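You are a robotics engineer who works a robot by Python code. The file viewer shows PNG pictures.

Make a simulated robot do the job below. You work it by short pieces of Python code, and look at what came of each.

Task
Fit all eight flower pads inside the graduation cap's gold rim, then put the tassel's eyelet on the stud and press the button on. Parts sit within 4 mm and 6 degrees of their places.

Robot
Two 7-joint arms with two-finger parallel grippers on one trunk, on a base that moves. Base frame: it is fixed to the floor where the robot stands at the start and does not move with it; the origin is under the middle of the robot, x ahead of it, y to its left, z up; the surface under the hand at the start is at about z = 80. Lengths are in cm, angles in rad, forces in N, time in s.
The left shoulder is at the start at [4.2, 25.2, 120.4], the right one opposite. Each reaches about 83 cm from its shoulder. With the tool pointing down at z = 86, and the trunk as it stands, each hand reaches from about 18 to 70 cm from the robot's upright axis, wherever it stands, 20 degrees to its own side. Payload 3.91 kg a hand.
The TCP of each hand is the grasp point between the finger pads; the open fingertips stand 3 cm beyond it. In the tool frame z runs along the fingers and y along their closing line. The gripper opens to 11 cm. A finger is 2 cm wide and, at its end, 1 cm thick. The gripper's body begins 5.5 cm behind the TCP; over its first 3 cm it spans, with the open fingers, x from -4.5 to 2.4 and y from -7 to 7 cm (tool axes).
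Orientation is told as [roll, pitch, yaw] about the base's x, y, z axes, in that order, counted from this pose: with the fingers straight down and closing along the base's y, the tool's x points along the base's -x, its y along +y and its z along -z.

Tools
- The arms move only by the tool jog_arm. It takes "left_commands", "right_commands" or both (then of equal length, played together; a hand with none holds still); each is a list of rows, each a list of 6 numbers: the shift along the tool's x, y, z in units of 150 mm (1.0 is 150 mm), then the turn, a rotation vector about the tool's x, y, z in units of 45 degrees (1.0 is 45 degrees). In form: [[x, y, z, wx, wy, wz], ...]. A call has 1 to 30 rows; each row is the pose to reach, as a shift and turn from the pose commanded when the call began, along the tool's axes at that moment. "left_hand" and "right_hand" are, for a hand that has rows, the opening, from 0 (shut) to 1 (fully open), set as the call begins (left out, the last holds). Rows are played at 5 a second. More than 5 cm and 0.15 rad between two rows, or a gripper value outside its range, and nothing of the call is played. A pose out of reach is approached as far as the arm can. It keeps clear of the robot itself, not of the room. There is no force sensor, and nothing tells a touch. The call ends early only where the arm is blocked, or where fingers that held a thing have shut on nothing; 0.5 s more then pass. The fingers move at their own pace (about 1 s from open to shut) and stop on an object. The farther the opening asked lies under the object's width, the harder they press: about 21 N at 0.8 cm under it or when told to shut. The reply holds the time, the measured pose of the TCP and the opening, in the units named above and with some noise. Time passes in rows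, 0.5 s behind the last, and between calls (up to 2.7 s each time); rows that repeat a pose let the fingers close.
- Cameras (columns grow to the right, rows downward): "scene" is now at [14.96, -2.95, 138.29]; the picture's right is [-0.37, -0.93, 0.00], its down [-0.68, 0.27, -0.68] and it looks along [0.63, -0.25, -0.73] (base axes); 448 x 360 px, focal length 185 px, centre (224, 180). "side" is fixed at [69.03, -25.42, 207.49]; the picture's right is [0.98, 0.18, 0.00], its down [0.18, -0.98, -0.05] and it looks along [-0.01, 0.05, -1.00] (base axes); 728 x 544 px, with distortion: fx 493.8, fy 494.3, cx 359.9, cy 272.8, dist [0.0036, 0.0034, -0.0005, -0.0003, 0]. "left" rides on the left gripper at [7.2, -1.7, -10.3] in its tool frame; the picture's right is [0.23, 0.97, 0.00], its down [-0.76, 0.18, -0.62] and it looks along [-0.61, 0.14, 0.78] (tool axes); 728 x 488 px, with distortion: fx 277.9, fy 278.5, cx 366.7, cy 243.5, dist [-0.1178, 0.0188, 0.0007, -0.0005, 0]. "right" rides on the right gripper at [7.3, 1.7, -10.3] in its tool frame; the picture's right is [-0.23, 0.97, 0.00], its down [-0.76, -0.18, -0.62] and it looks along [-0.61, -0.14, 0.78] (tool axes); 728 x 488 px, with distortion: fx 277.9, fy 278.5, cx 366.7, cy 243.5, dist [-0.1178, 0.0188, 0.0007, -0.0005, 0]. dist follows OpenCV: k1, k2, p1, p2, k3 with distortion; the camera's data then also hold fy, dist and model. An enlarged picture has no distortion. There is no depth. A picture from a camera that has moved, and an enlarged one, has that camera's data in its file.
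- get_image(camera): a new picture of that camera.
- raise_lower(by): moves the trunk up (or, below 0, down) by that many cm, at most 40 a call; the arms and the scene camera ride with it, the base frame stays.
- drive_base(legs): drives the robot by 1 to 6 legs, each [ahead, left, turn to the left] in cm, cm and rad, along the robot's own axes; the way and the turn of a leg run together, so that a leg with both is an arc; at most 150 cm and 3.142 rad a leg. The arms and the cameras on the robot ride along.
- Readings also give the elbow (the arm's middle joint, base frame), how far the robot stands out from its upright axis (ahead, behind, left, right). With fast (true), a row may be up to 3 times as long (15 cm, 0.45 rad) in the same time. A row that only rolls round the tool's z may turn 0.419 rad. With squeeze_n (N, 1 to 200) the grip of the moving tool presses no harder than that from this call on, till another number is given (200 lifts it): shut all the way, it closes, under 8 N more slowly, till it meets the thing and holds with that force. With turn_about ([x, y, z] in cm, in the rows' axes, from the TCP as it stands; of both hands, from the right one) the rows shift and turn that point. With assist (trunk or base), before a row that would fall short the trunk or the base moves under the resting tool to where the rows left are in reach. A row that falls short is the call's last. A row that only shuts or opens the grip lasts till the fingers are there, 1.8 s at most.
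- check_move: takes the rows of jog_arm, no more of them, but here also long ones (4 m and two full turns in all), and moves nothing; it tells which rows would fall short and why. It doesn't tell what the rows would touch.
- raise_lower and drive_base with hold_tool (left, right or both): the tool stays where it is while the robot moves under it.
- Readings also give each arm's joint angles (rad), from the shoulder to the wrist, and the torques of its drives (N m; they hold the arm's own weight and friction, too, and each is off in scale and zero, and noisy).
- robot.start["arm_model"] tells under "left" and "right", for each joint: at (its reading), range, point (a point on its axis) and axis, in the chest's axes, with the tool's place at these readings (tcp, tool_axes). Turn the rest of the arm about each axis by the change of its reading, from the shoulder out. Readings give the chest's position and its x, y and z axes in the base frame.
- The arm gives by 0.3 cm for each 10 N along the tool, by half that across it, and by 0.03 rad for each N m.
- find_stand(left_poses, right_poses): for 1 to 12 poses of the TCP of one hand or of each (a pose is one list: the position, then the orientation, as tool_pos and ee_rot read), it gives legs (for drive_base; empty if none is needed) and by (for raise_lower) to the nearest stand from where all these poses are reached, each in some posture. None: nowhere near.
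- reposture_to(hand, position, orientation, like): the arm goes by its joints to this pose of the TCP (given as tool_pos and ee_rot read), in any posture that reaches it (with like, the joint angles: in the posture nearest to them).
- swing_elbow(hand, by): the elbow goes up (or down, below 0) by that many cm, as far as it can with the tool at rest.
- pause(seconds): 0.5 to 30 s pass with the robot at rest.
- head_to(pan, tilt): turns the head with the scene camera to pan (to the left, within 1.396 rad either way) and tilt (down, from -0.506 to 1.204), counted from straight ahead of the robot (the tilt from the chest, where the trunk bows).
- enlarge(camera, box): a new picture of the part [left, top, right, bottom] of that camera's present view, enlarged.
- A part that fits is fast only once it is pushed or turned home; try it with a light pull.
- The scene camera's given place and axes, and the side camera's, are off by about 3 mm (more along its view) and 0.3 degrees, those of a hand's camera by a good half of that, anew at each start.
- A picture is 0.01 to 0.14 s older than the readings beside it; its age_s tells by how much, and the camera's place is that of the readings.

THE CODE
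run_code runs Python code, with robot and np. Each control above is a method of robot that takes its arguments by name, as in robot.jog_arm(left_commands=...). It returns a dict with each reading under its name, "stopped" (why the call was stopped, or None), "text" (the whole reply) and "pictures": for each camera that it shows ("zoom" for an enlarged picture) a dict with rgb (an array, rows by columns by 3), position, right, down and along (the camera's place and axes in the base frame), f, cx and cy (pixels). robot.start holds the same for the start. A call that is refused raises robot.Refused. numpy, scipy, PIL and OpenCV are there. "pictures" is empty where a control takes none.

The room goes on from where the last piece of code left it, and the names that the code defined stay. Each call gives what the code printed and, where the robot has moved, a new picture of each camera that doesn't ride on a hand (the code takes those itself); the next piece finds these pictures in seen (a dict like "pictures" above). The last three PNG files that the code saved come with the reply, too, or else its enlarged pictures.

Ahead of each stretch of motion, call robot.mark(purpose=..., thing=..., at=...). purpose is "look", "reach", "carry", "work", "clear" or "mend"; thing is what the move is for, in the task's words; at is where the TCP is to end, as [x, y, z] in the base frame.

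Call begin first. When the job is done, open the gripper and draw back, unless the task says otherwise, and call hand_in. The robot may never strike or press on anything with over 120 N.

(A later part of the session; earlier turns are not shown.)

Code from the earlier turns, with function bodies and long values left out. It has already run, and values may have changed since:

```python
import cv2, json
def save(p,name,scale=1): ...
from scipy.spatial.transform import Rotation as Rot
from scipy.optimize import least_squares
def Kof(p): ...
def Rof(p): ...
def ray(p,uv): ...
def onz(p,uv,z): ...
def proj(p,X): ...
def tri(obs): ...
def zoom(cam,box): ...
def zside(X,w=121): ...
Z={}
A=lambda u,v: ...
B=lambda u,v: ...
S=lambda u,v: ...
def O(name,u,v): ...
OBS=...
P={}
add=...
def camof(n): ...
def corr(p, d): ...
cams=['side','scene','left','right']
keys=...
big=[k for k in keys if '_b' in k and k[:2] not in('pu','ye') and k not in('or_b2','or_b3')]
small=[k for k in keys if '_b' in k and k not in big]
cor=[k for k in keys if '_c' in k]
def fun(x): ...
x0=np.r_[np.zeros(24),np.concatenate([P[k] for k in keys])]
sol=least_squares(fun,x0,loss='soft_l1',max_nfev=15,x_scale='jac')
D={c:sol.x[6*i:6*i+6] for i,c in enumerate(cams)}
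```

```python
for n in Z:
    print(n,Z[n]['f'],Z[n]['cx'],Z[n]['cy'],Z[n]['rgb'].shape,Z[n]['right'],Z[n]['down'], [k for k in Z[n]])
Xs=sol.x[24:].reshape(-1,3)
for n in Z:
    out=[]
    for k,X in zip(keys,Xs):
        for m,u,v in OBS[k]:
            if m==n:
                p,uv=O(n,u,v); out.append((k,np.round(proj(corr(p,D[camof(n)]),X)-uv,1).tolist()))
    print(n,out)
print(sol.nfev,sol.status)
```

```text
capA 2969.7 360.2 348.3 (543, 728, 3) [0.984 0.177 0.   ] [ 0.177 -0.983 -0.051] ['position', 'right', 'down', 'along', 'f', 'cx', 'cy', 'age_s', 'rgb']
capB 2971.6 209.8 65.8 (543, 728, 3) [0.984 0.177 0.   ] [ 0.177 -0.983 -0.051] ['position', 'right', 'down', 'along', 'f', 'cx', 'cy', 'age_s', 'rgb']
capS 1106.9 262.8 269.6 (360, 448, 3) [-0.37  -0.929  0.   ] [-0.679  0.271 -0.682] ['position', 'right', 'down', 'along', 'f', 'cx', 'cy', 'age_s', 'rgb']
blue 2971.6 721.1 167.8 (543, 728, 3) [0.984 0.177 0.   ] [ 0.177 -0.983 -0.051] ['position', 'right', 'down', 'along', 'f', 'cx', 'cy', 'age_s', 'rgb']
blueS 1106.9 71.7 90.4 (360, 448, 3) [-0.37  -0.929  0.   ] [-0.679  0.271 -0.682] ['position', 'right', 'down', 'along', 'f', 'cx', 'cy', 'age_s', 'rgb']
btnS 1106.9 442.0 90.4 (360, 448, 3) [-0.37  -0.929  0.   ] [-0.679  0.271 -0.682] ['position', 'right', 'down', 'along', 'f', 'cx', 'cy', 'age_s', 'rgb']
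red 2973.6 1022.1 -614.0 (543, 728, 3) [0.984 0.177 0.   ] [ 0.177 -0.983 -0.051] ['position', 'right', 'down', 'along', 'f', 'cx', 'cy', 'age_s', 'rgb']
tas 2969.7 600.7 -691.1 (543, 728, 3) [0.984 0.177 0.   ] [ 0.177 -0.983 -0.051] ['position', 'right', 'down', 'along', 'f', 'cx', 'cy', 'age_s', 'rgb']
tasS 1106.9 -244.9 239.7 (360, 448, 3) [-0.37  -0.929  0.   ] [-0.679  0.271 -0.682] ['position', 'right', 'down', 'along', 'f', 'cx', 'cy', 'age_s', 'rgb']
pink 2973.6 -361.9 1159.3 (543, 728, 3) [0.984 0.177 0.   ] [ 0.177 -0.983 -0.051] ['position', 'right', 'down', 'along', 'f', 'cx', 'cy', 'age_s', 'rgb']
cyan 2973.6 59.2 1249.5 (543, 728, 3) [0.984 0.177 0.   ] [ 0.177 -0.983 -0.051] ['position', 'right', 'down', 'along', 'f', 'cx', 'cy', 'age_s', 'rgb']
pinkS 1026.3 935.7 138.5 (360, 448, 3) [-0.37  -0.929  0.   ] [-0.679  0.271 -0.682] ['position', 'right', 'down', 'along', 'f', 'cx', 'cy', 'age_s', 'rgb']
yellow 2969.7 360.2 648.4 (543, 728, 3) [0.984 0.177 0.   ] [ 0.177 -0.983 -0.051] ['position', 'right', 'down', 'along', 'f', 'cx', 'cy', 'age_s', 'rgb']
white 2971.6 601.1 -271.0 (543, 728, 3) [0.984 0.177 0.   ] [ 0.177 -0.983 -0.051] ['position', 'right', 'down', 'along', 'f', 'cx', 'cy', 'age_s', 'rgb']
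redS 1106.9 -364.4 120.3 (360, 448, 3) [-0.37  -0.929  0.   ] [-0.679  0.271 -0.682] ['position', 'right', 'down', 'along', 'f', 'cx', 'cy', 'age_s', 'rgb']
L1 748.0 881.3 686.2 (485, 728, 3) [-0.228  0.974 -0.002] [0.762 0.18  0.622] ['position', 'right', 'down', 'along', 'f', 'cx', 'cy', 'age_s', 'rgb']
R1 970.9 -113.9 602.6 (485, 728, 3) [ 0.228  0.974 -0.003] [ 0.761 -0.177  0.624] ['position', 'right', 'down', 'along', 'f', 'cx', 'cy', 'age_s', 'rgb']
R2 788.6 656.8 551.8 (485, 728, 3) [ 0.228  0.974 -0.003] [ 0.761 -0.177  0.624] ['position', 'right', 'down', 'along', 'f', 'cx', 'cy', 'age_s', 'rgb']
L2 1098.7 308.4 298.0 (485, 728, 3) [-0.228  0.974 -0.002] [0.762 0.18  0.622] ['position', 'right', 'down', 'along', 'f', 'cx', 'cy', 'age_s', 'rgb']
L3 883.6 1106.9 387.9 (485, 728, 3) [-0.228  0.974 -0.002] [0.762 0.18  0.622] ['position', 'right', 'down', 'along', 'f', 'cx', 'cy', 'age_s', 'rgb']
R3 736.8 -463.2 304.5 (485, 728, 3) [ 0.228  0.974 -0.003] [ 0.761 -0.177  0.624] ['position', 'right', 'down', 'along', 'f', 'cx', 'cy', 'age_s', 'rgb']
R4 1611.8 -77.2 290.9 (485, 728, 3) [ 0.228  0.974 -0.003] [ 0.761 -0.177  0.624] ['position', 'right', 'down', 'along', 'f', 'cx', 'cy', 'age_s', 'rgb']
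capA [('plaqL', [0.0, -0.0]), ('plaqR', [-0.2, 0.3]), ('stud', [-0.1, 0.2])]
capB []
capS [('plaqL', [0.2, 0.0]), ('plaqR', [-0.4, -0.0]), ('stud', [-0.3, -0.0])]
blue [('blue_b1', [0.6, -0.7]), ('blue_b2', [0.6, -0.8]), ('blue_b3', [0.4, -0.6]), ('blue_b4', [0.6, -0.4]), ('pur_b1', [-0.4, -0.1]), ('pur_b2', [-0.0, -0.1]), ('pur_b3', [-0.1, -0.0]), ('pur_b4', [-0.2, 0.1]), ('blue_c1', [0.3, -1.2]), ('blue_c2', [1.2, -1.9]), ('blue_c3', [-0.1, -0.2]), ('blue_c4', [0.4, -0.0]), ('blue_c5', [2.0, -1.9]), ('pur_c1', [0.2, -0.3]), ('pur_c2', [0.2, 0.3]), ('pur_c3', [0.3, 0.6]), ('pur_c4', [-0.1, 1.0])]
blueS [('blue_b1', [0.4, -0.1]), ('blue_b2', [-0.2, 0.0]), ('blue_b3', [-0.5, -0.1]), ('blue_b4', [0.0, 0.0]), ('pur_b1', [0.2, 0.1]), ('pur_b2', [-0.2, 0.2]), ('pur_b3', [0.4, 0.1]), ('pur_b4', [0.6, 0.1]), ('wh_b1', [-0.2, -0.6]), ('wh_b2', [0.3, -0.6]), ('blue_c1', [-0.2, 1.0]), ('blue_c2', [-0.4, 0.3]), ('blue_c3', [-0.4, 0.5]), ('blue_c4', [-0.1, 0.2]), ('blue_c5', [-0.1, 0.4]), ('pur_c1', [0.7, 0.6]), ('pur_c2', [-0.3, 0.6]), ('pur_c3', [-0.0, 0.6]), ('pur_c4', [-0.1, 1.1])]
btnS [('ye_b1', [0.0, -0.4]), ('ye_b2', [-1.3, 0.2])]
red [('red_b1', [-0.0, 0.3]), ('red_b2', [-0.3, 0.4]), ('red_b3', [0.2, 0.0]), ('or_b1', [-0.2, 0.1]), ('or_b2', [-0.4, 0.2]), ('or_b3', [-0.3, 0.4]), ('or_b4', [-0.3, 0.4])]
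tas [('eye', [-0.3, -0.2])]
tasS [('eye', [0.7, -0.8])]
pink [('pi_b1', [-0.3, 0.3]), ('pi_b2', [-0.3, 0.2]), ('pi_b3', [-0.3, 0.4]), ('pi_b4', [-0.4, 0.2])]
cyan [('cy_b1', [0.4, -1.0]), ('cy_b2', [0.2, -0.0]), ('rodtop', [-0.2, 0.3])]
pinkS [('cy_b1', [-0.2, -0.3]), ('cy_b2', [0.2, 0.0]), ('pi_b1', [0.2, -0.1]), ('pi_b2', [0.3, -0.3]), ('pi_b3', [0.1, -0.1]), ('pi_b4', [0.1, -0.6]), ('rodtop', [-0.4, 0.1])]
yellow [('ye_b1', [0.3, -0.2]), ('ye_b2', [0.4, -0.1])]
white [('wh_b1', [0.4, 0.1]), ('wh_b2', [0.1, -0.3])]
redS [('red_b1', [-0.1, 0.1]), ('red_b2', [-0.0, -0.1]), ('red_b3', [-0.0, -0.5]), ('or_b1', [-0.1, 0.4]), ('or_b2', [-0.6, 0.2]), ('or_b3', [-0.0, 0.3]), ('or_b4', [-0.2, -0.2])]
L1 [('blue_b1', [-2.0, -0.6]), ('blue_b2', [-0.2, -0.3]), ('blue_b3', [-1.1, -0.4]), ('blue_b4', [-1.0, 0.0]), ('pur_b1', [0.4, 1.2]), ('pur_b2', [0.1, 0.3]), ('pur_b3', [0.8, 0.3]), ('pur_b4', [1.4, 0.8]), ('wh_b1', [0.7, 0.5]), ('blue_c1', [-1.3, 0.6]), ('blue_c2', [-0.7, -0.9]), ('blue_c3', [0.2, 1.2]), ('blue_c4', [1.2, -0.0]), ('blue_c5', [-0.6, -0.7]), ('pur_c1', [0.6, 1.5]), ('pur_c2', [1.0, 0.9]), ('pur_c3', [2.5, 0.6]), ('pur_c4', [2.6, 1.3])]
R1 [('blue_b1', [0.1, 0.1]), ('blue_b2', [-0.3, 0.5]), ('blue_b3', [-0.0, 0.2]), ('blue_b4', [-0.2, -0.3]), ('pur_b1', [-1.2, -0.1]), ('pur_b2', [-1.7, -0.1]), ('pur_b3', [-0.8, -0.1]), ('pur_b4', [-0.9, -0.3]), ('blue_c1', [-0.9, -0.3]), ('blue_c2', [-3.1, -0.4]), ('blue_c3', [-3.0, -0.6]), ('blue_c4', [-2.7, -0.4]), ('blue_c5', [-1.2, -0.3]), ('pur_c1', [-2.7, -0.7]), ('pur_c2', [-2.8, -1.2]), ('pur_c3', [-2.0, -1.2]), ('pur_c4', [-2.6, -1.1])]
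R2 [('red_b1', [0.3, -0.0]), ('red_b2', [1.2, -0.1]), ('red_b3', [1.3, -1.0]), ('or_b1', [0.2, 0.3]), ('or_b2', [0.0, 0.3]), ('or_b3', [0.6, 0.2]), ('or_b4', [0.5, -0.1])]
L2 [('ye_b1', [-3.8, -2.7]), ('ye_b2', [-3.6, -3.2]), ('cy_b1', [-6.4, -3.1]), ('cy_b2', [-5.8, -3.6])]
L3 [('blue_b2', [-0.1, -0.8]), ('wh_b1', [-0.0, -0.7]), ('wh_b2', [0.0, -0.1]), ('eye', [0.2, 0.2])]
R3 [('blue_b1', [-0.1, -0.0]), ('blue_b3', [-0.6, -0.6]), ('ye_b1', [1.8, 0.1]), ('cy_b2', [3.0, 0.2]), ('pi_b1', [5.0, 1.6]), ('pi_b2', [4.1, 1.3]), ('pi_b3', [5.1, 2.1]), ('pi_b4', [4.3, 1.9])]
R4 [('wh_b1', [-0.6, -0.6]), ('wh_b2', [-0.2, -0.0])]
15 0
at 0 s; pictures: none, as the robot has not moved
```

```python
import time
t=time.time()
byimg={n:[(keys.index(k),np.array(O(*o)[1]),(0.6 if '_b' in k else 1.5)) for k in keys for o in OBS[k] if o[0]==n] for n in Z}
byimg={n:(np.array([a[0] for a in v]),np.array([a[1] for a in v]),np.array([a[2] for a in v])) for n,v in byimg.items() if v}
gi=[np.array([keys.index(k) for k in g]) for g in (big,small,cor)]
def fun(x):
    D={c:x[6*i:6*i+6] for i,c in enumerate(cams)}; Xs=x[24:].reshape(-1,3); res=[]
    for n,(ii,uv,s) in byimg.items():
        res.append(((proj(corr(Z[n],D[camof(n)]),Xs[ii])-uv)/s[:,None]).ravel())
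    for g in gi:
        z=Xs[g,2]; res.append((z-z.mean())/0.01)
    for c in cams:
        s=(0.3,0.3,0.6,.005,.005,.005) if c in('side','scene') else (0.17,0.17,0.3,.003,.003,.003)
        res.append(D[c]/np.array(s))
    return np.concatenate(res)
sol=least_squares(fun,x0,method='lm')
D={c:sol.x[6*i:6*i+6] for i,c in enumerate(cams)}
for c in cams: print(c,D[c][:3],np.degrees(D[c][3:]))
print(np.sqrt(np.mean(sol.fun**2)),time.time()-t)
for k in OBS:
    X,res=tri([(corr(O(*a)[0],D[camof(a[0])]),O(*a)[1]) for a in OBS[k]]); P[k]=X; print(k,X,res)
```

```text
side [-0.132  0.     0.048] [ 0.105 -0.058  0.118]
scene [-0.171 -0.185  0.227] [ 0.171 -0.047  0.132]
left [ 0.032 -0.017  0.353] [-0.16   0.057 -0.07 ]
right [-0.083 -0.001 -0.304] [ 0.004  0.086 -0.005]
0.4007898496433334 0.7500452995300293
blue_b1 [ 54.741 -17.136  81.055] [0.02, 0.02, 0.01, 0.01, 0.01]
blue_b2 [ 52.343 -23.936  81.087] [0.0, 0.02, 0.01, 0.03, 0.03]
blue_b3 [ 50.159 -19.334  81.075] [0.0, 0.02, 0.01, 0.02, 0.03]
blue_b4 [ 48.959 -22.755  81.061] [0.02, 0.01, 0.01, 0.02]
pur_b1 [ 45.501 -31.08   81.044] [0.01, 0.0, 0.01, 0.0]
pur_b2 [ 49.809 -32.079  81.08 ] [0.01, 0.02, 0.01, 0.01]
pur_b3 [ 48.816 -36.413  81.052] [0.01, 0.01, 0.01, 0.01]
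pur_b4 [ 44.496 -35.417  81.049] [0.02, 0.02, 0.02, 0.02]
wh_b1 [ 61.599 -36.429  81.082] [0.01, 0.01, 0.05, 0.02, 0.02]
wh_b2 [ 64.567 -40.58   81.044] [0.01, 0.02, 0.02, 0.01]
ye_b1 [66.18  -2.452 81.035] [0.01, 0.01, 0.01, 0.02]
ye_b2 [70.484 -4.58  81.097] [0.03, 0.06, 0.04]
cy_b1 [67.129 22.142 81.089] [0.0, 0.01, 0.01]
cy_b2 [74.007 20.055 81.098] [0.01, 0.01, 0.03, 0.03]
pi_b1 [89.025 22.574 81.041] [0.01, 0.03, 0.02]
pi_b2 [89.557 26.097 81.082] [0.01, 0.01, 0.01]
pi_b3 [93.654 29.149 81.056] [0.0, 0.03, 0.03]
pi_b4 [97.214 28.606 81.061] [0.02, 0.01, 0.01]
red_b1 [ 47.175 -61.07   81.095] [0.01, 0.01, 0.02]
red_b2 [ 45.782 -64.411  81.071] [0.01, 0.01, 0.02]
red_b3 [ 52.448 -67.214  81.032] [0.01, 0.02, 0.02]
or_b1 [ 36.256 -54.604  81.097] [0.0, 0.0, 0.0]
or_b2 [ 39.813 -55.411  81.079] [0.01, 0.02, 0.02]
or_b3 [ 37.981 -59.86   81.088] [0.0, 0.0, 0.01]
or_b4 [ 41.544 -60.661  81.07 ] [0.0, 0.01, 0.01]
blue_c1 [ 53.693 -14.974  80.782] [0.03, 0.04, 0.07, 0.02]
blue_c2 [ 56.93  -16.13   80.862] [0.07, 0.03, 0.01, 0.06]
blue_c3 [ 53.41  -26.142  80.823] [0.06, 0.02, 0.07, 0.05]
blue_c4 [ 46.773 -23.8    80.833] [0.02, 0.05, 0.05, 0.01]
blue_c5 [ 49.119 -17.161  80.809] [0.05, 0.04, 0.03, 0.0]
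pur_c1 [ 44.538 -29.53   80.784] [0.03, 0.03, 0.02, 0.01]
pur_c2 [ 51.382 -31.092  80.841] [0.03, 0.01, 0.05, 0.04]
pur_c3 [ 49.802 -37.969  80.838] [0.01, 0.01, 0.01, 0.01]
pur_c4 [ 42.953 -36.4    80.839] [0.02, 0.02, 0.01, 0.01]
blue_r [ 53.561 -20.529  82.931] [0.02, 0.02]
pur_r [ 47.161 -33.727  82.761] [0.0, 0.0]
wh_r [ 65.15  -37.019  82.571] [0.01, 0.01]
ye_r [68.31  -3.509 82.811] [0.02, 0.02]
cy_r [70.58  21.014 82.855] [0.04, 0.04]
pi_r [93.131 25.505 82.704] [0.09, 0.09]
red_r [ 49.157 -65.788  82.748] [0.04, 0.04]
or_r [ 38.914 -57.607  82.812] [0.01, 0.01]
eye [ 67.633 -50.903  80.784] [0.01, 0.04, 0.03]
btn [58.105 -1.772 81.081] [0.03, 0.03]
flowertop [ 55.659 -49.704  99.61 ] [0.01, 0.01]
rodtop [78.783 29.611 97.035] [0.0, 0.0]
pot_b [ 60.101 -46.895  80.019] [0.01, 0.01]
pot_b2 [ 52.744 -45.298  80.066] [0.01, 0.01]
cap_nl [64.282 -7.38  87.285] [0.05, 0.14, 0.02, 0.12]
cap_nr [ 56.119 -28.34   87.151] [0.01, 0.05, 0.03, 0.03]
cap_fr [ 77.227 -36.538  86.935] [0.01, 0.01]
plaqL [ 65.234 -15.979  87.19 ] [0.0, 0.0]
plaqR [ 62.699 -22.616  87.175] [0.03, 0.03]
stud [ 70.706 -21.903  89.415] [0.01, 0.01]
at 0 s; pictures: none, as the robot has not moved
```

```python
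dist_c=[('blue_b1','blue_b2',7.2),('cy_b1','cy_b2',7.2),('red_b2','red_b3',7.2),('pi_b1','pi_b4',7.2*2**.5),('or_b1','or_b4',3.6*5**.5),('blue_b1','blue_b4',3.6*5**.5),('wh_b1','wh_b2',3.6*2**.5),('red_b1','red_b3',3.6*5**.5)]
print([(a,b,round(np.linalg.norm(P[a]-P[b])-d,3)) for a,b,d in dist_c])
def fun2(x):
    Xs=x[24:].reshape(-1,3)
    return np.r_[fun(x),[(np.linalg.norm(Xs[keys.index(a)]-Xs[keys.index(b)])-d)/0.01 for a,b,d in dist_c]]
sol=least_squares(fun2,sol.x,method='lm')
D={c:sol.x[6*i:6*i+6] for i,c in enumerate(cams)}
for c in cams: print(c,D[c][:3],np.degrees(D[c][3:]))
for k in OBS:
    X,res=tri([(corr(O(*a)[0],D[camof(a[0])]),O(*a)[1]) for a in OBS[k]]); P[k]=X
print({k:P[k] for k in ['stud','blue_b1','plaqL','pur_c2','pot_b','eye','btn']})
def C(p,cam): return corr(p,D[cam])
th=np.radians(-21.2); O0=P['stud'][:2].copy()
def W(u,v,z):
    c,s=np.cos(th),np.sin(th); return np.stack(np.broadcast_arrays(O0[0]+c*u-s*v,O0[1]+s*u+c*v,z),-1).astype(float)
def T(X):
    X=np.array(X,float); c,s=np.cos(th),np.sin(th); d=X[...,:2]-O0
    return np.stack([c*d[...,0]+s*d[...,1],-s*d[...,0]+c*d[...,1],X[...,2]],-1)
def rect(p,u0,u1,v0,v1,z,ppc):
    # picture with u up and v to the left
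    us=u1-(np.arange(int((u1-u0)*ppc))+.5)/ppc; vs=v1-(np.arange(int((v1-v0)*ppc))+.5)/ppc
    UU,VV=np.meshgrid(us,vs,indexing='ij'); uv=proj(p,W(UU,VV,z).reshape(-1,3)).reshape(UU.shape+(2,))-0.5
    return cv2.remap(np.ascontiguousarray(p['rgb']).astype(np.uint8),uv[...,0].astype(np.float32),uv[...,1].astype(np.float32),cv2.INTER_CUBIC)
sd=C(robot.get_image(camera='side')['pictures']['side'],'side')
im=rect(sd,-45,25,-70,80,80.4,9)
for u in range(-40,25,10):
    cv2.line(im,(0,int((25-u)*9)),(im.shape[1],int((25-u)*9)),(0,255,0),1); cv2.putText(im,str(u),(2,int((25-u)*9)-2),0,.45,(0,0,255),1)
for v in range(-60,80,10):
    cv2.line(im,(int((80-v)*9),0),(int((80-v)*9),im.shape[0]),(0,255,0),1); cv2.putText(im,str(v),(int((80-v)*9)+2,12),0,.45,(0,0,255),1)
save(im,'a.png')
capz=C(zoom('side',[290,218,460,354]),'side')
save(rect(capz,-12.5,12.5,-12.5,12.5,87.2,40),'b.png')
for k in P:
    if k.endswith('_r') or k in('eye','btn','flowertop','rodtop'): print(k,T(P[k]))
print(T([0,0,0]))
```

```text
[('blue_b1', 'blue_b2', np.float64(0.01)), ('cy_b1', 'cy_b2', np.float64(-0.013)), ('red_b2', 'red_b3', np.float64(0.031)), ('pi_b1', 'pi_b4', np.float64(-0.012)), ('or_b1', 'or_b4', np.float64(-0.009)), ('blue_b1', 'blue_b4', np.float64(0.012)), ('wh_b1', 'wh_b2', np.float64(0.012)), ('red_b1', 'red_b3', np.float64(0.047))]
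side [-0.129  0.016  0.048] [ 0.114 -0.059  0.119]
scene [-0.171 -0.185  0.225] [ 0.172 -0.049  0.132]
left [ 0.033 -0.018  0.349] [-0.165  0.059 -0.071]
right [-0.079 -0.002 -0.305] [ 0.002  0.086 -0.004]
{'stud': array([ 70.707, -21.901,  89.418]), 'blue_b1': array([ 54.741, -17.133,  81.058]), 'plaqL': array([ 65.234, -15.977,  87.193]), 'pur_c2': array([ 51.382, -31.089,  80.845]), 'pot_b': array([ 60.101, -46.891,  80.023]), 'eye': array([ 67.633, -50.899,  80.788]), 'btn': array([58.104, -1.77 , 81.084])}
blue_r [-16.482  -4.919  82.934]
pur_r [-17.676 -19.538  82.764]
wh_r [  0.285 -16.101  82.575]
ye_r [-8.886 16.283 82.814]
cy_r [-15.638  39.967  82.858]
pi_r [ 3.763 52.311 82.707]
red_r [ -4.223 -48.705  82.751]
or_r [-16.73  -44.782  82.815]
eye [  7.621 -28.147  80.788]
btn [-19.029  14.211  81.084]
flowertop [ -3.974 -31.362  99.611]
rodtop [-11.098  50.95   97.038]
[-73.841  -5.151   0.   ]
at 0 s; pictures: a.png, b.png
```

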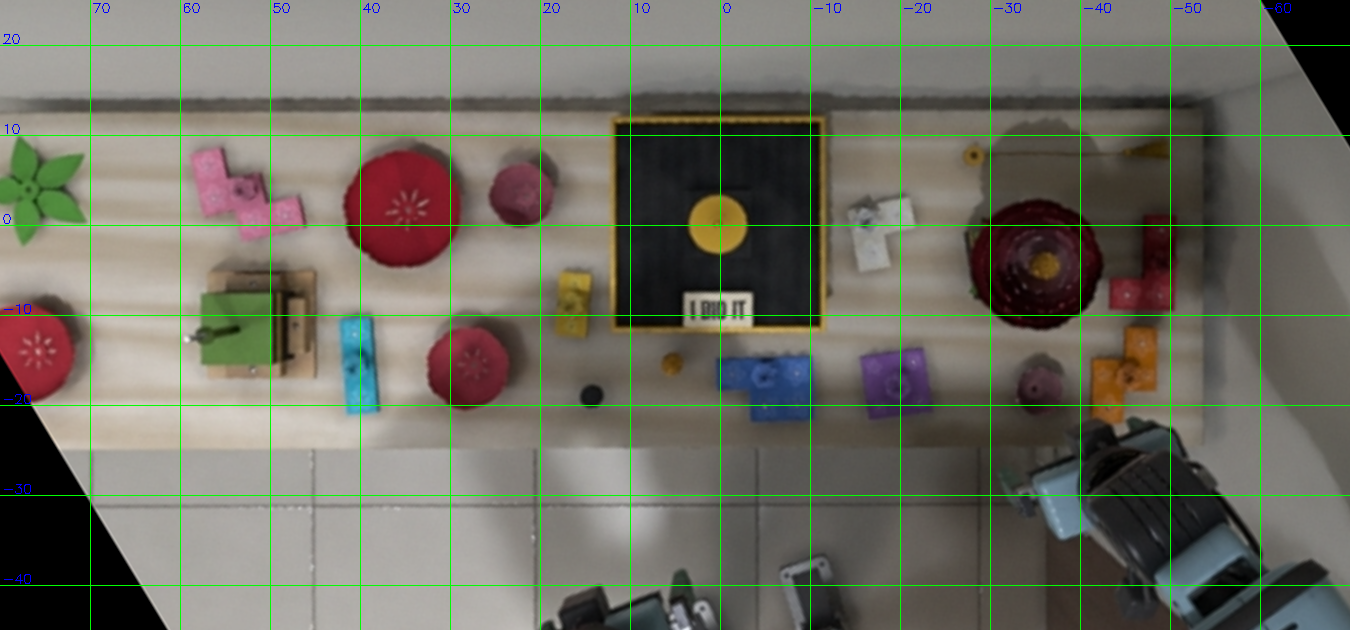

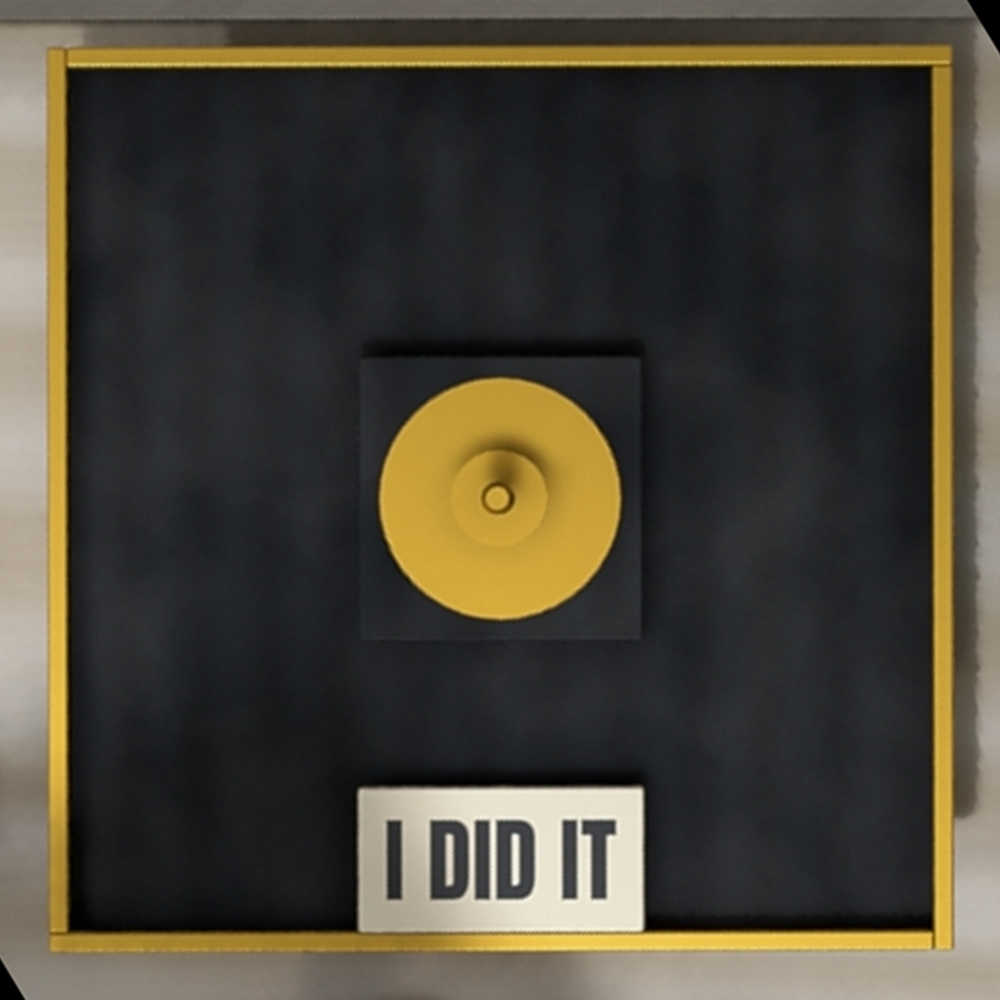

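```python
def enh(p,lo=1,hi=99):
    a=(p['rgb'] if isinstance(p,dict) else p).astype(float); l,h=np.percentile(a,[lo,hi]); return np.clip((a-l)/(h-l)*255,0,255).astype(np.uint8)
Z['cor']=zoom('side',[240,454,361,544]); save(enh(Z['cor']),'a.png',1.5)
Z['corS']=zoom('scene',[300,0,448,170]); save(enh(Z['corS']),'b.png',2.5)
Z['top']=zoom('side',[500,0,660,120]); save(enh(Z['top']),'c.png',1.5)
```

```text
at 0 s; pictures: a.png, b.png, c.png
```

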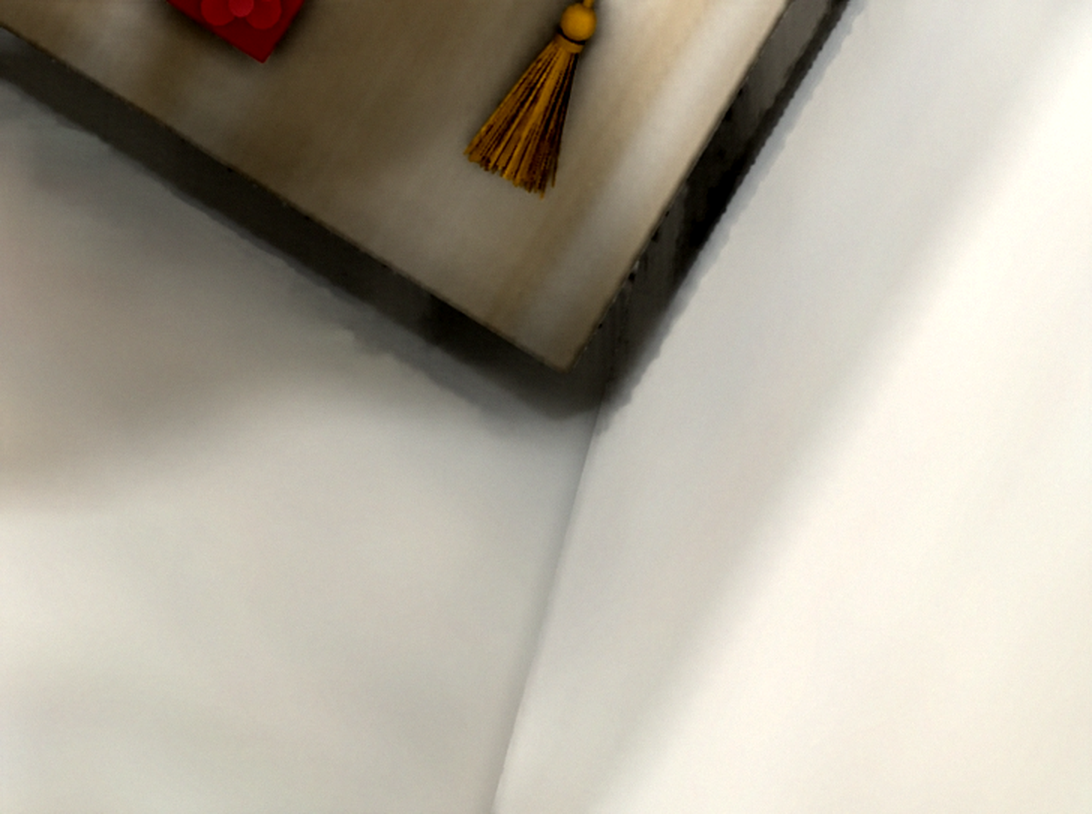

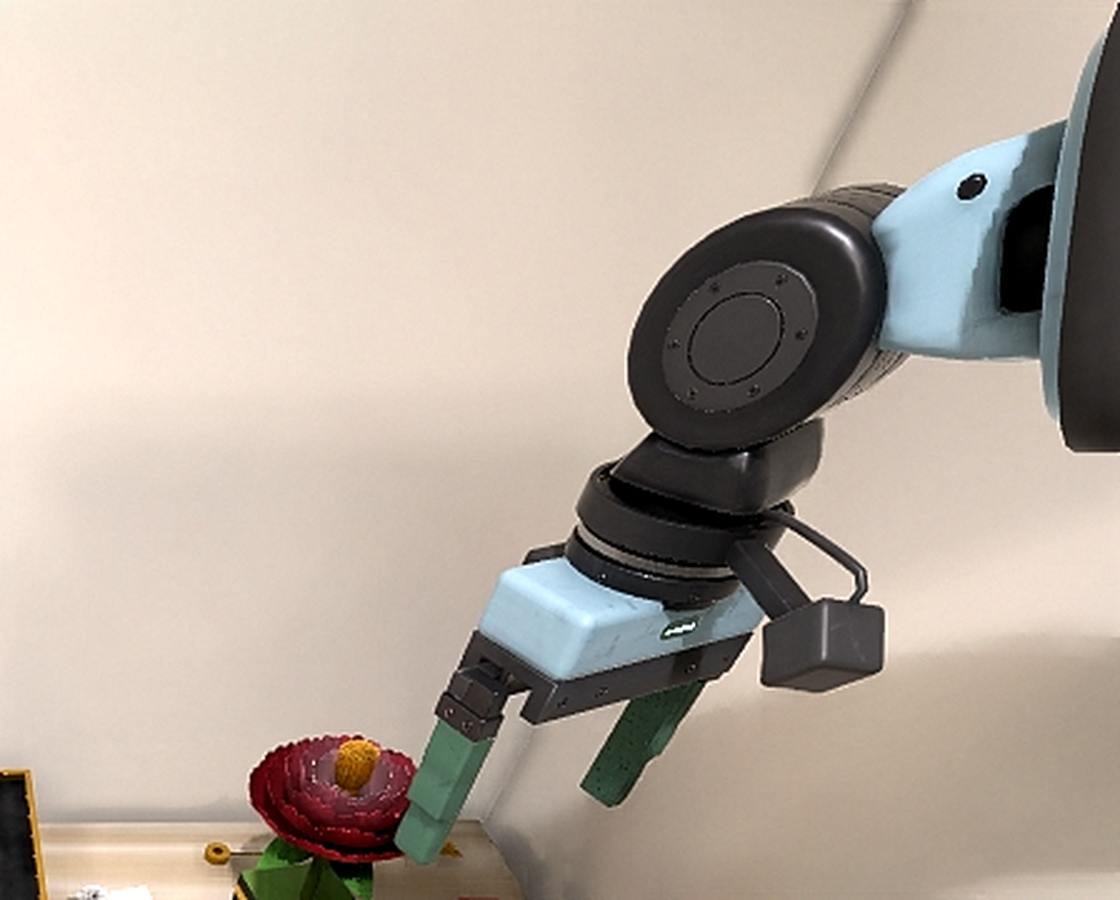

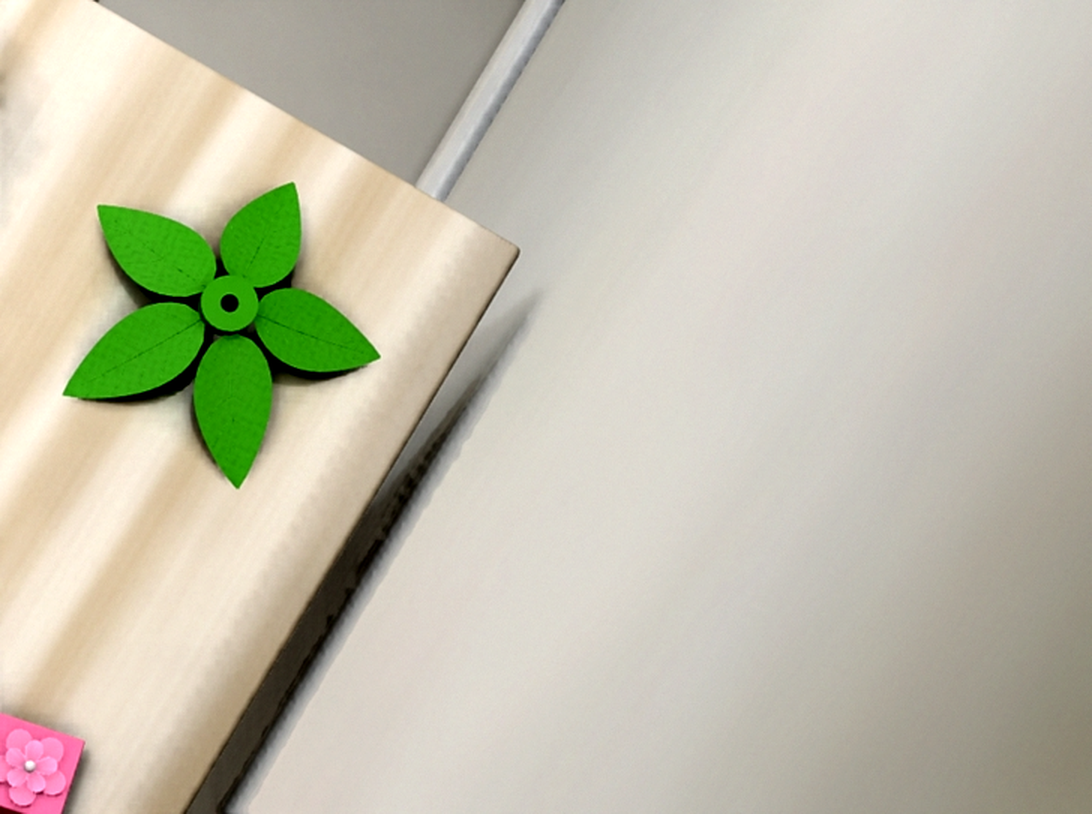

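```python
def OC(n,u,v):
    p,uv=O(n,u,v); return C(p,camof(n)),uv
def hz(obs):
    A=np.zeros((2,2));b=np.zeros(2)
    for p,uv in obs:
        v=ray(p,uv)[0][:2]; v/=np.linalg.norm(v); M=np.eye(2)-np.outer(v,v); A+=M;b+=M@p['position'][:2]
    return np.linalg.solve(A,b)
for a in [(590,440),(494,812)]:
    for b in [(485,818),(908,5),(820,190)]:
        print(T(np.r_[hz([OC('cor',*a),OC('corS',*b)]),0]))
print('table corner',T(onz(*OC('cor',566,370),80)),T(onz(*OC('top',520,250),80)))
print('skirt',T(onz(*OC('top',418,185),0)),T(onz(*OC('top',445,200),8)))
# pads: cells in (u,v) as they lie (roughly), beads
padcells={
'blue':dict(cells=[(0,1),(0,0),(0,-1),(-1,0),(-1,-1)],beads={'blue_b1':(0,1),'blue_b2':(0,-1),'blue_b3':(-1,0),'blue_b4':(-1,-1)}),
'purple':dict(cells=[(.5,.5),(.5,-.5),(-.5,.5),(-.5,-.5)],beads={'pur_b1':(-.618,.618),'pur_b2':(.618,.618),'pur_b3':(.618,-.618),'pur_b4':(-.618,-.618)}),
'white':dict(cells=[(0,0),(-1,0),(0,-1)],beads={'wh_b1':(-1,0),'wh_b2':(0,-1)}),
'yellow':dict(cells=[(.5,0),(-.5,0)],beads={'ye_b1':(-2/3,0),'ye_b2':(2/3,0)}),
'cyan':dict(cells=[(1,0),(0,0),(-1,0)],beads={'cy_b1':(-1,0),'cy_b2':(1,0)}),
'pink':dict(cells=[(0,0),(-1,0),(-1,-1),(0,1),(1,1)],beads={'pi_b1':(-1,-1),'pi_b2':(-1,0),'pi_b3':(0,1),'pi_b4':(1,1)}),
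'red':dict(cells=[(0,0),(1,0),(-1,0),(-1,1)],beads={'red_b1':(-1,1),'red_b2':(-1,0),'red_b3':(1,0)}),
'orange':dict(cells=[(-1,.5),(0,.5),(0,-.5),(1,-.5)],beads={'or_b1':(-1,.5),'or_b2':(0,2/3),'or_b3':(0,-2/3),'or_b4':(1,-.5)}),
}
def R2(a): return np.array([[np.cos(a),-np.sin(a)],[np.sin(a),np.cos(a)]])
def fit2(m,x):
    m=np.array(m);x=np.array(x);mc=m-m.mean(0);xc=x-x.mean(0)
    a=np.arctan2((mc[:,0]*xc[:,1]-mc[:,1]*xc[:,0]).sum(),(mc*xc).sum()); t=x.mean(0)-R2(a)@m.mean(0)
    return t,a,np.abs(m@R2(a).T+t-x).max()
PAD={}
for k,d in padcells.items():
    t,a,e=fit2([np.array(v)*3.6 for v in d['beads'].values()],[T(P[b])[:2] for b in d['beads']]); PAD[k]=(t,a); print(k,t,np.degrees(a).round(2),e.round(3))
free={(i+.5,j+.5) for i in range(-3,3) for j in range(-3,3)}-{(.5,.5),(.5,-.5),(-.5,.5),(-.5,-.5),(-2.5,.5),(-2.5,-.5)}
opts={}
for k,d in padcells.items():
    o={}
    for r in (0,1,-1,2):
        c=np.round(np.array(d['cells'],float)@R2(r*np.pi/2).T,3)
        for tu in np.arange(-3,3.1,.5):
            for tv in np.arange(-3,3.1,.5):
                s=frozenset((float(a+tu),float(b+tv)) for a,b in c)
                if s<=free and s not in o: o[s]=(r*90,float(tu),float(tv))
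    opts[k]=o
sols=[]
def solve(rem,left,cur):
    if not rem: sols.append(dict(cur)); return
    c=min(rem)
    for k in left:
        for s,v in opts[k].items():
            if c in s and s<=rem: solve(rem-s,left-{k},cur+[(k,(v,s))])
solve(frozenset(free),frozenset(padcells),[])
print(len(sols))
L={'blue':'B','purple':'V','white':'W','yellow':'Y','cyan':'C','pink':'P','red':'R','orange':'O'}
for i,s in enumerate(sols[:40]):
    print(i,{k:s[k][0] for k in padcells})
    for u in np.arange(2.5,-3,-1): print('   ',' '.join(next((L[k] for k in s if (u,v) in s[k][1]),'.') for v in np.arange(2.5,-3,-1)))
```

```text
[ 14.535 -55.647   0.   ]
[ 14.559 -55.73    0.   ]
[ 14.739 -56.352   0.   ]
[ 14.676 -55.749   0.   ]
[ 14.7   -55.833   0.   ]
[ 14.882 -56.457   0.   ]
table corner [ 12.758 -53.671  80.   ] [12.474 84.75  80.   ]
skirt [ 12.902 140.757   0.   ] [ 14.268 135.215   8.   ]
blue [-16.492  -4.932] 1.83 0.012
purple [-17.675 -19.558] 8.21 0.014
white [  0.291 -16.104] 11.77 0.005
yellow [-8.864 16.284] -5.11 0.0
cyan [-15.68   40.043] 4.32 0.006
pink [ 3.724 52.379] 12.66 0.02
red [ -4.261 -48.736] -1.58 0.023
orange [-16.735 -44.813] -1.13 0.008
1
0 {'blue': (0, -1.5, -1.5), 'purple': (0, 0.0, -2.0), 'white': (90, -2.5, 2.5), 'yellow': (90, 2.5, -2.0), 'cyan': (90, 1.5, -1.5), 'pink': (-90, 1.5, 0.5), 'red': (180, 1.5, 2.5), 'orange': (90, -1.0, 1.5)}
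    R R P P Y Y
    R P P C C C
    R P . . V V
    O O . . V V
    W O O B B B
    W W . . B B
at 0 s; pictures: none, as the robot has not moved
```

```python
# refine cap frame from the inner edges of the rim
def cap_edges(p,z=87.2):
    im=rect(p,-12.5,12.5,-12.5,12.5,z,40).astype(float)[...,0]
    out=[]
    for side in range(4):
        a=np.rot90(im,side); pts=[]
        for c in list(range(100,340,10))+list(range(660,900,10)):
            pr=a[58:82,c:c+10].mean(1); g=-np.diff(pr); i=np.argmax(g); w=np.clip(g[max(i-2,0):i+3],0,None); e=58+1+(w*np.arange(max(i-2,0),max(i-2,0)+len(w))).sum()/w.sum()
            pts.append(((c+5-500)/40,(500-e)/40))
        pts=np.array(pts); k=np.polyfit(pts[:,0],pts[:,1],1); out.append(k)
    return np.array(out)
e=cap_edges(capz); print(e,np.degrees(e[:,0]))
th+=e[:,0].mean(); O0=W((e[0,1]-e[2,1])/2,(e[3,1]-e[1,1])/2,0)[:2]
e=cap_edges(capz); print(e,np.degrees(e[:,0]),np.degrees(th),O0,T(P['stud']))
R0=np.diag([-1.,1,-1])
def Rtool(rpy): return Rot.from_euler('xyz',rpy).as_matrix()@R0
def boxpts(x0,x1,y0,y1,z0,z1,n=6):
    g=np.array(np.meshgrid(np.linspace(x0,x1,n),np.linspace(y0,y1,n),np.linspace(z0,z1,n),indexing='ij')).reshape(3,-1).T
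    k=(np.isin(g[:,0],[x0,x1]).astype(int)+np.isin(g[:,1],[y0,y1])+np.isin(g[:,2],[z0,z1]))>=2
    return g[k]
def ring(r,z,n=20): a=np.linspace(0,2*np.pi,n,endpoint=False); return np.c_[r*np.cos(a),r*np.sin(a),np.full(n,z)]
def grip_pts(hand,gap):
    s=1 if hand=='right' else -1
    ax=np.array([[-0.23*s,0.97,0],[-0.76,-0.18*s,-0.62],[-0.61,-0.14*s,0.78]])
    cam=boxpts(-1.4,1.4,-1.4,1.4,-2.6,0,4)@ax+np.array([7.3,1.7*s,-10.3])
    g=gap/2
    return np.r_[boxpts(-1,1,g,g+1.5,-5.5,0,3),boxpts(-1,1,-g-1.5,-g,-5.5,0,3),boxpts(-2.4,2.4,-5.6,5.6,-9.5,-5.5),boxpts(-4.5,-2.4,-1.8,1.8,-9,-6,3),ring(3.6,-9.5),ring(4,-12),ring(4,-13.5),cam]
def overlay(p,X,s,col=(0,255,0),im=None):
    if im is None: im=cv2.resize(np.ascontiguousarray(p['rgb']).astype(np.uint8),None,fx=s,fy=s,interpolation=cv2.INTER_CUBIC)
    for u,v in proj(p,X)*s:
        if abs(u)<1e4 and abs(v)<1e4: cv2.circle(im,(int(u),int(v)),1,col,-1)
    return im
st=robot.start
Xr=grip_pts('right',11)@Rtool(st['right_ee_rot']).T+st['right_tool_pos']
Xl=grip_pts('left',11)@Rtool(st['left_ee_rot']).T+st['left_tool_pos']
save(overlay(C(zoom('scene',[300,30,448,170]),'scene'),Xr,2.5),'a.png')
save(overlay(C(zoom('side',[30,300,240,450]),'side'),Xr,1.5),'b.png')
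save(overlay(C(zoom('scene',[0,0,230,200]),'scene'),Xl,2.5),'c.png')
```

```text
[[ 0.003 10.85 ]
 [ 0.003 10.838]
 [ 0.001 10.812]
 [ 0.002 10.834]] [0.162 0.156 0.039 0.114]
[[ 0.001 10.831]
 [ 0.001 10.837]
 [-0.001 10.834]
 [-0.    10.836]] [ 0.05   0.067 -0.084 -0.002] -21.081987889007003 [ 70.724 -21.909] [-0.019  0.002 89.418]
at 0 s; pictures: a.png, b.png, c.png
```

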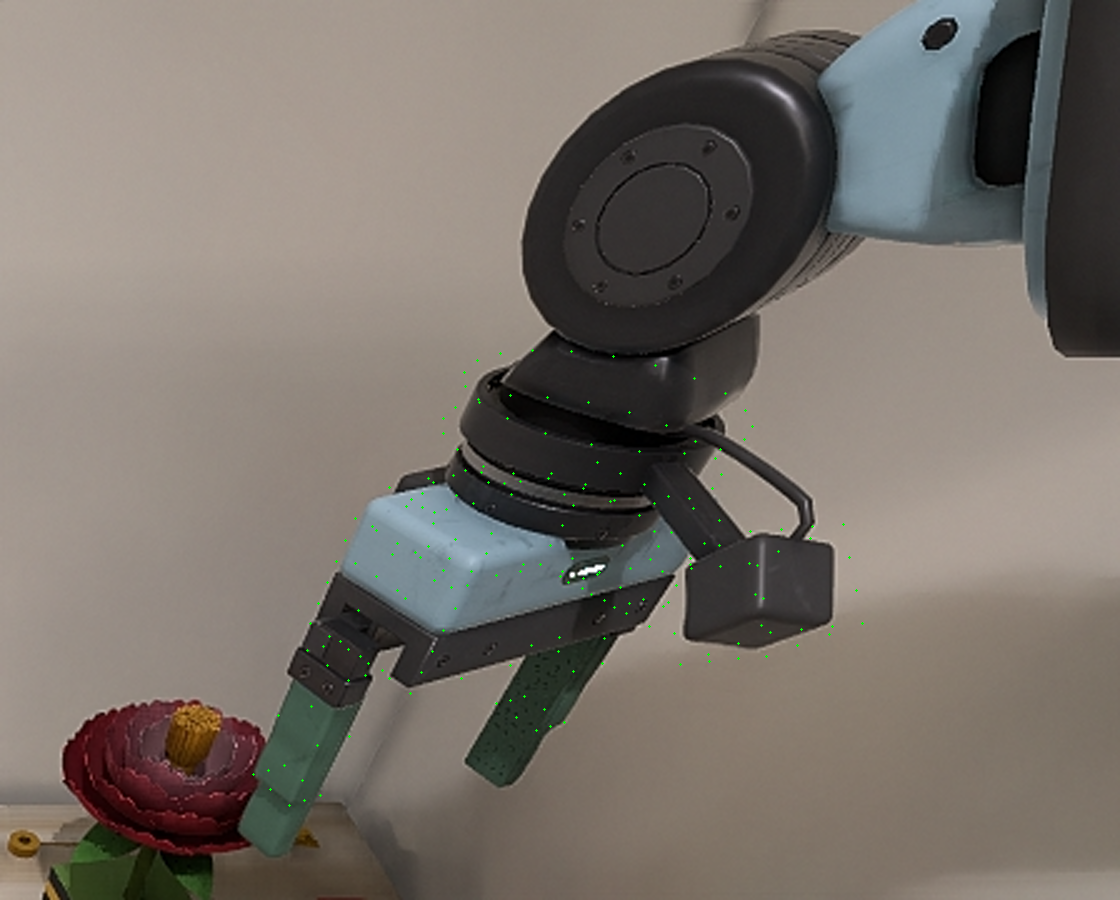

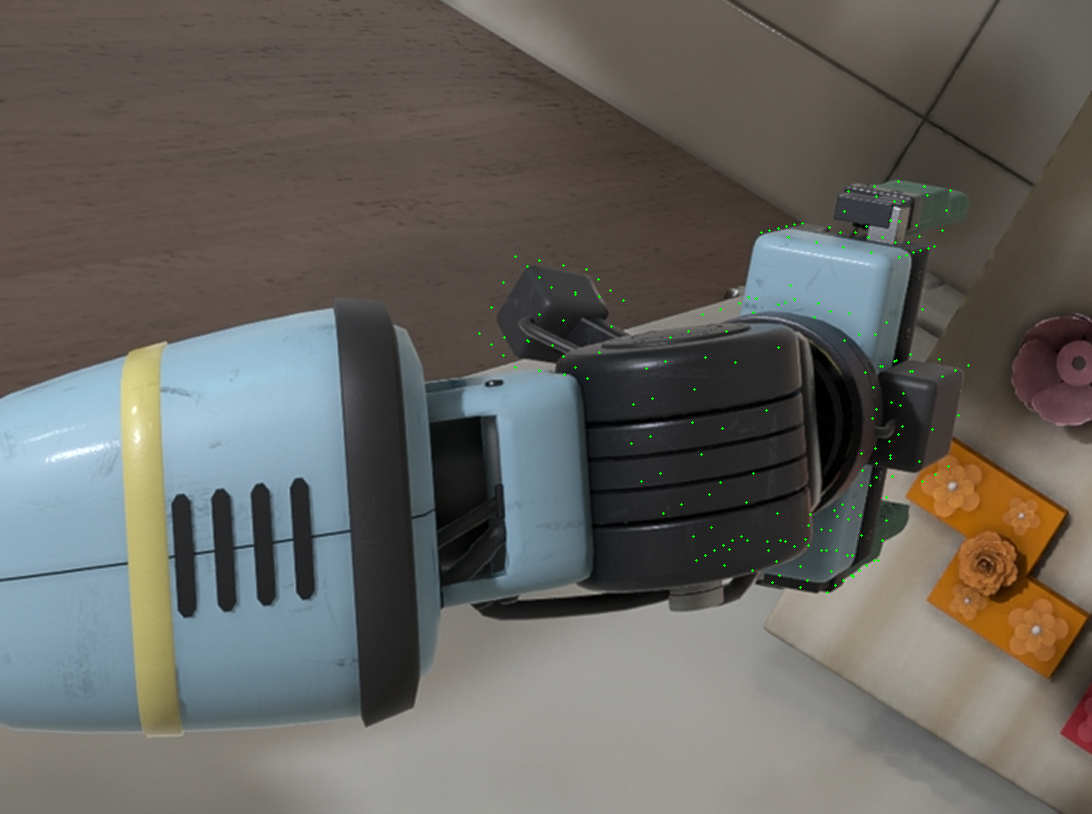

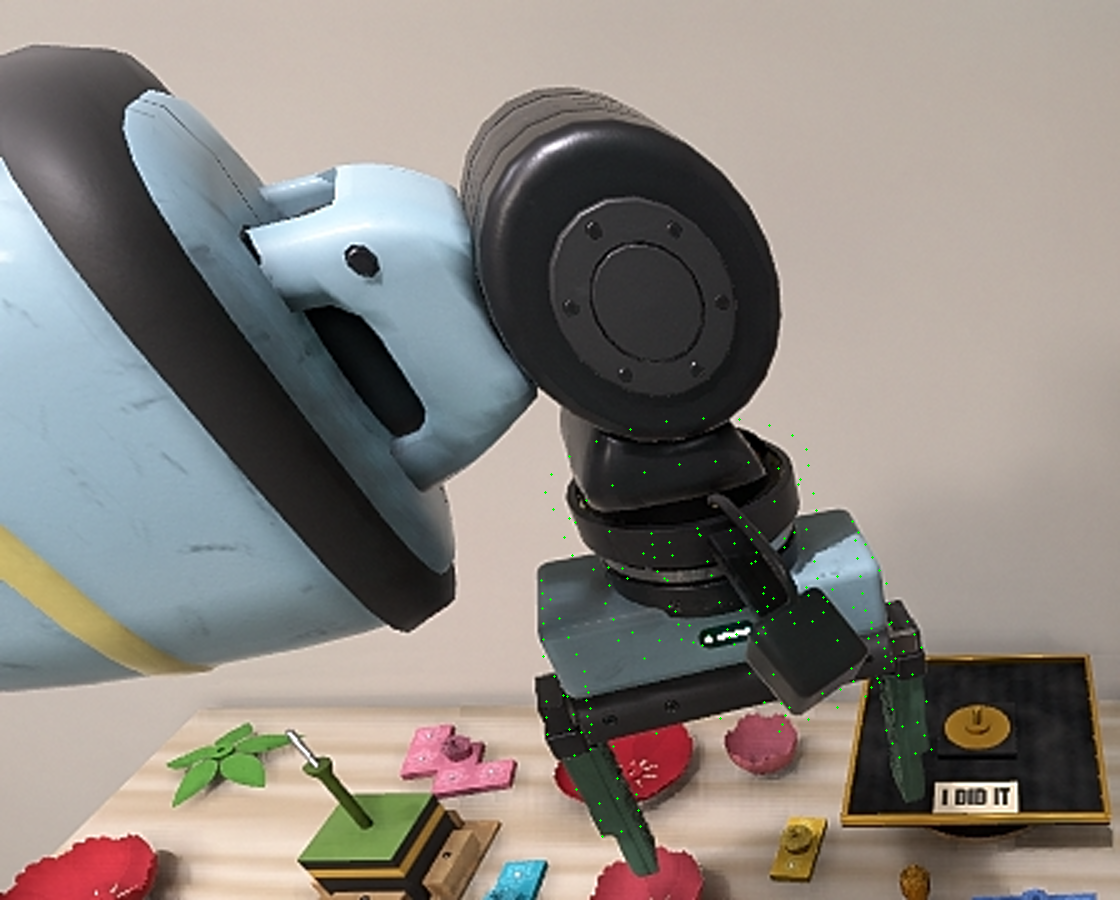

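```python
AM=robot.start['arm_model']
def fk_chest(hand,q):
    m=AM[hand]; R=np.eye(3); t=np.zeros(3); pts=[];axs=[]
    for i in range(7):
        p=np.array(m['point'][i]); a=np.array(m['axis'][i]); a=a/np.linalg.norm(a)
        pts.append(R@p+t); axs.append(R@a)
        Ri=cv2.Rodrigues(a*(q[i]-m['at'][i]))[0]; t=t+R@(p-Ri@p); R=R@Ri
    return R@np.array(m['tcp'])+t,R@np.array(m['tool_axes']).T,np.array(pts),np.array(axs)
def chest(r): return np.array(r['chest position'],float),np.array(r['chest axes'],float).T
def fk(hand,q,ch):
    p,R,pts,axs=fk_chest(hand,q); c,Rc=ch
    return Rc@p+c,Rc@R,pts@Rc.T+c,axs@Rc.T
for h in('left','right'):
    p,R,pts,axs=fk(h,st[h+'_joint angles'],chest(st)); print(p,st[h+'_tool_pos'],R,pts,sep='\n')
def circ(u,v,z,r,n=60): a=np.linspace(0,2*np.pi,n); return W(u+r*np.cos(a),v+r*np.sin(a),z)
f=T(P['flowertop']); print(f)
def fitcirc(obs,x0):
    def fn(x):
        return [np.linalg.norm(T(onz(p,uv,x[2]))[:2]-x[:2])-x[3] for p,uv in obs]
    s=least_squares(fn,x0); return s.x,np.abs(s.fun).max()
print('flower rim',fitcirc([OC('red',582,200),OC('red',865,455),OC('red',655,375),OC('white',469,690),OC('white',215,438),OC('white',380,505),OC('tasS',277,120),OC('tasS',570,335),OC('tasS',400,280),OC('tasS',350,20),OC('tasS',690,320)],[f[0],f[1],95,6.5]))
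print('leaf tips',T(tri([OC('white',255,414),OC('tasS',277,172)])[0]),T(tri([OC('white',482,613),OC('tasS',277,172)])[0]),tri([OC('white',482,613),OC('tasS',277,172)])[1])
print('stamen',T(tri([OC('yellow',264,657),OC('btnS',796,445)])[0]))
X=np.r_[circ(f[0],f[1],95,6.5),circ(f[0],f[1],91.5,3)]
save(overlay(C(zoom('scene',[265,130,340,195]),'scene'),X,2.5),'a.png')
t=T(P['blue_r'])
for k,d in padcells.items():
    t,a,e=fit2([np.array(v)*3.6 for v in d['beads'].values()],[T(P[b])[:2] for b in d['beads']]); PAD[k]=(t,a)
t=PAD['blue'][0]; b=T(P['btn'])
X=np.r_[circ(*t,80.83,1.2),circ(*t,82.0,1.2),circ(*PAD['purple'][0],80.83,1.2),circ(*PAD['white'][0],80.83,1.2)]
save(overlay(C(Z['blueS'],'scene'),X,2.5),'b.png')
X=np.r_[circ(0,0,87.25,1.2),circ(0,0,87.85,1.2),circ(0,0,87.85,.4),circ(0,0,89.4,.28),W(np.linspace(-10.8,10.8,60),-10.8,86.4),W(10.8,np.linspace(-10.8,10.8,60),86.4),W(-3.5,np.linspace(-3.5,3.5,30),86.4)]
save(overlay(C(Z['capS'],'scene'),X,2.5),'c.png')
```

```text
[ 43.162  -2.844 112.815]
[43.13, -2.88, 112.93]
[[-1.    -0.002 -0.   ]
 [-0.002  1.     0.002]
 [ 0.     0.002 -1.   ]]
[[  4.231  18.15  120.34 ]
 [  4.231  25.15  120.34 ]
 [ 13.911  26.591 122.319]
 [ 36.855  27.004 127.314]
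 [ 40.857  17.718 129.159]
 [ 43.168  -2.871 131.815]
 [ 43.161  -2.863 126.318]]
[ 40.397 -44.227 109.518]
[40.42, -44.24, 109.56]
[[-1.     0.001  0.001]
 [ 0.001  1.    -0.002]
 [-0.001 -0.002 -1.   ]]
[[  4.231 -18.25  120.34 ]
 [  4.231 -25.25  120.34 ]
 [  5.998 -32.446 127.033]
 [ 13.013 -49.277 141.836]
 [ 22.783 -49.045 138.666]
 [ 40.388 -44.194 128.517]
 [ 40.386 -44.205 123.018]]
[ -4.058 -31.352  99.611]
flower rim (array([ -4.007, -31.356,  95.702,   6.496]), np.float64(0.2340558979056473))
leaf tips [ -6.61  -24.14   97.379] [  0.633 -26.816  91.681] [0.01, 0.01]
stamen [-15.065   5.11   84.054]
at 0 s; pictures: a.png, b.png, c.png
```

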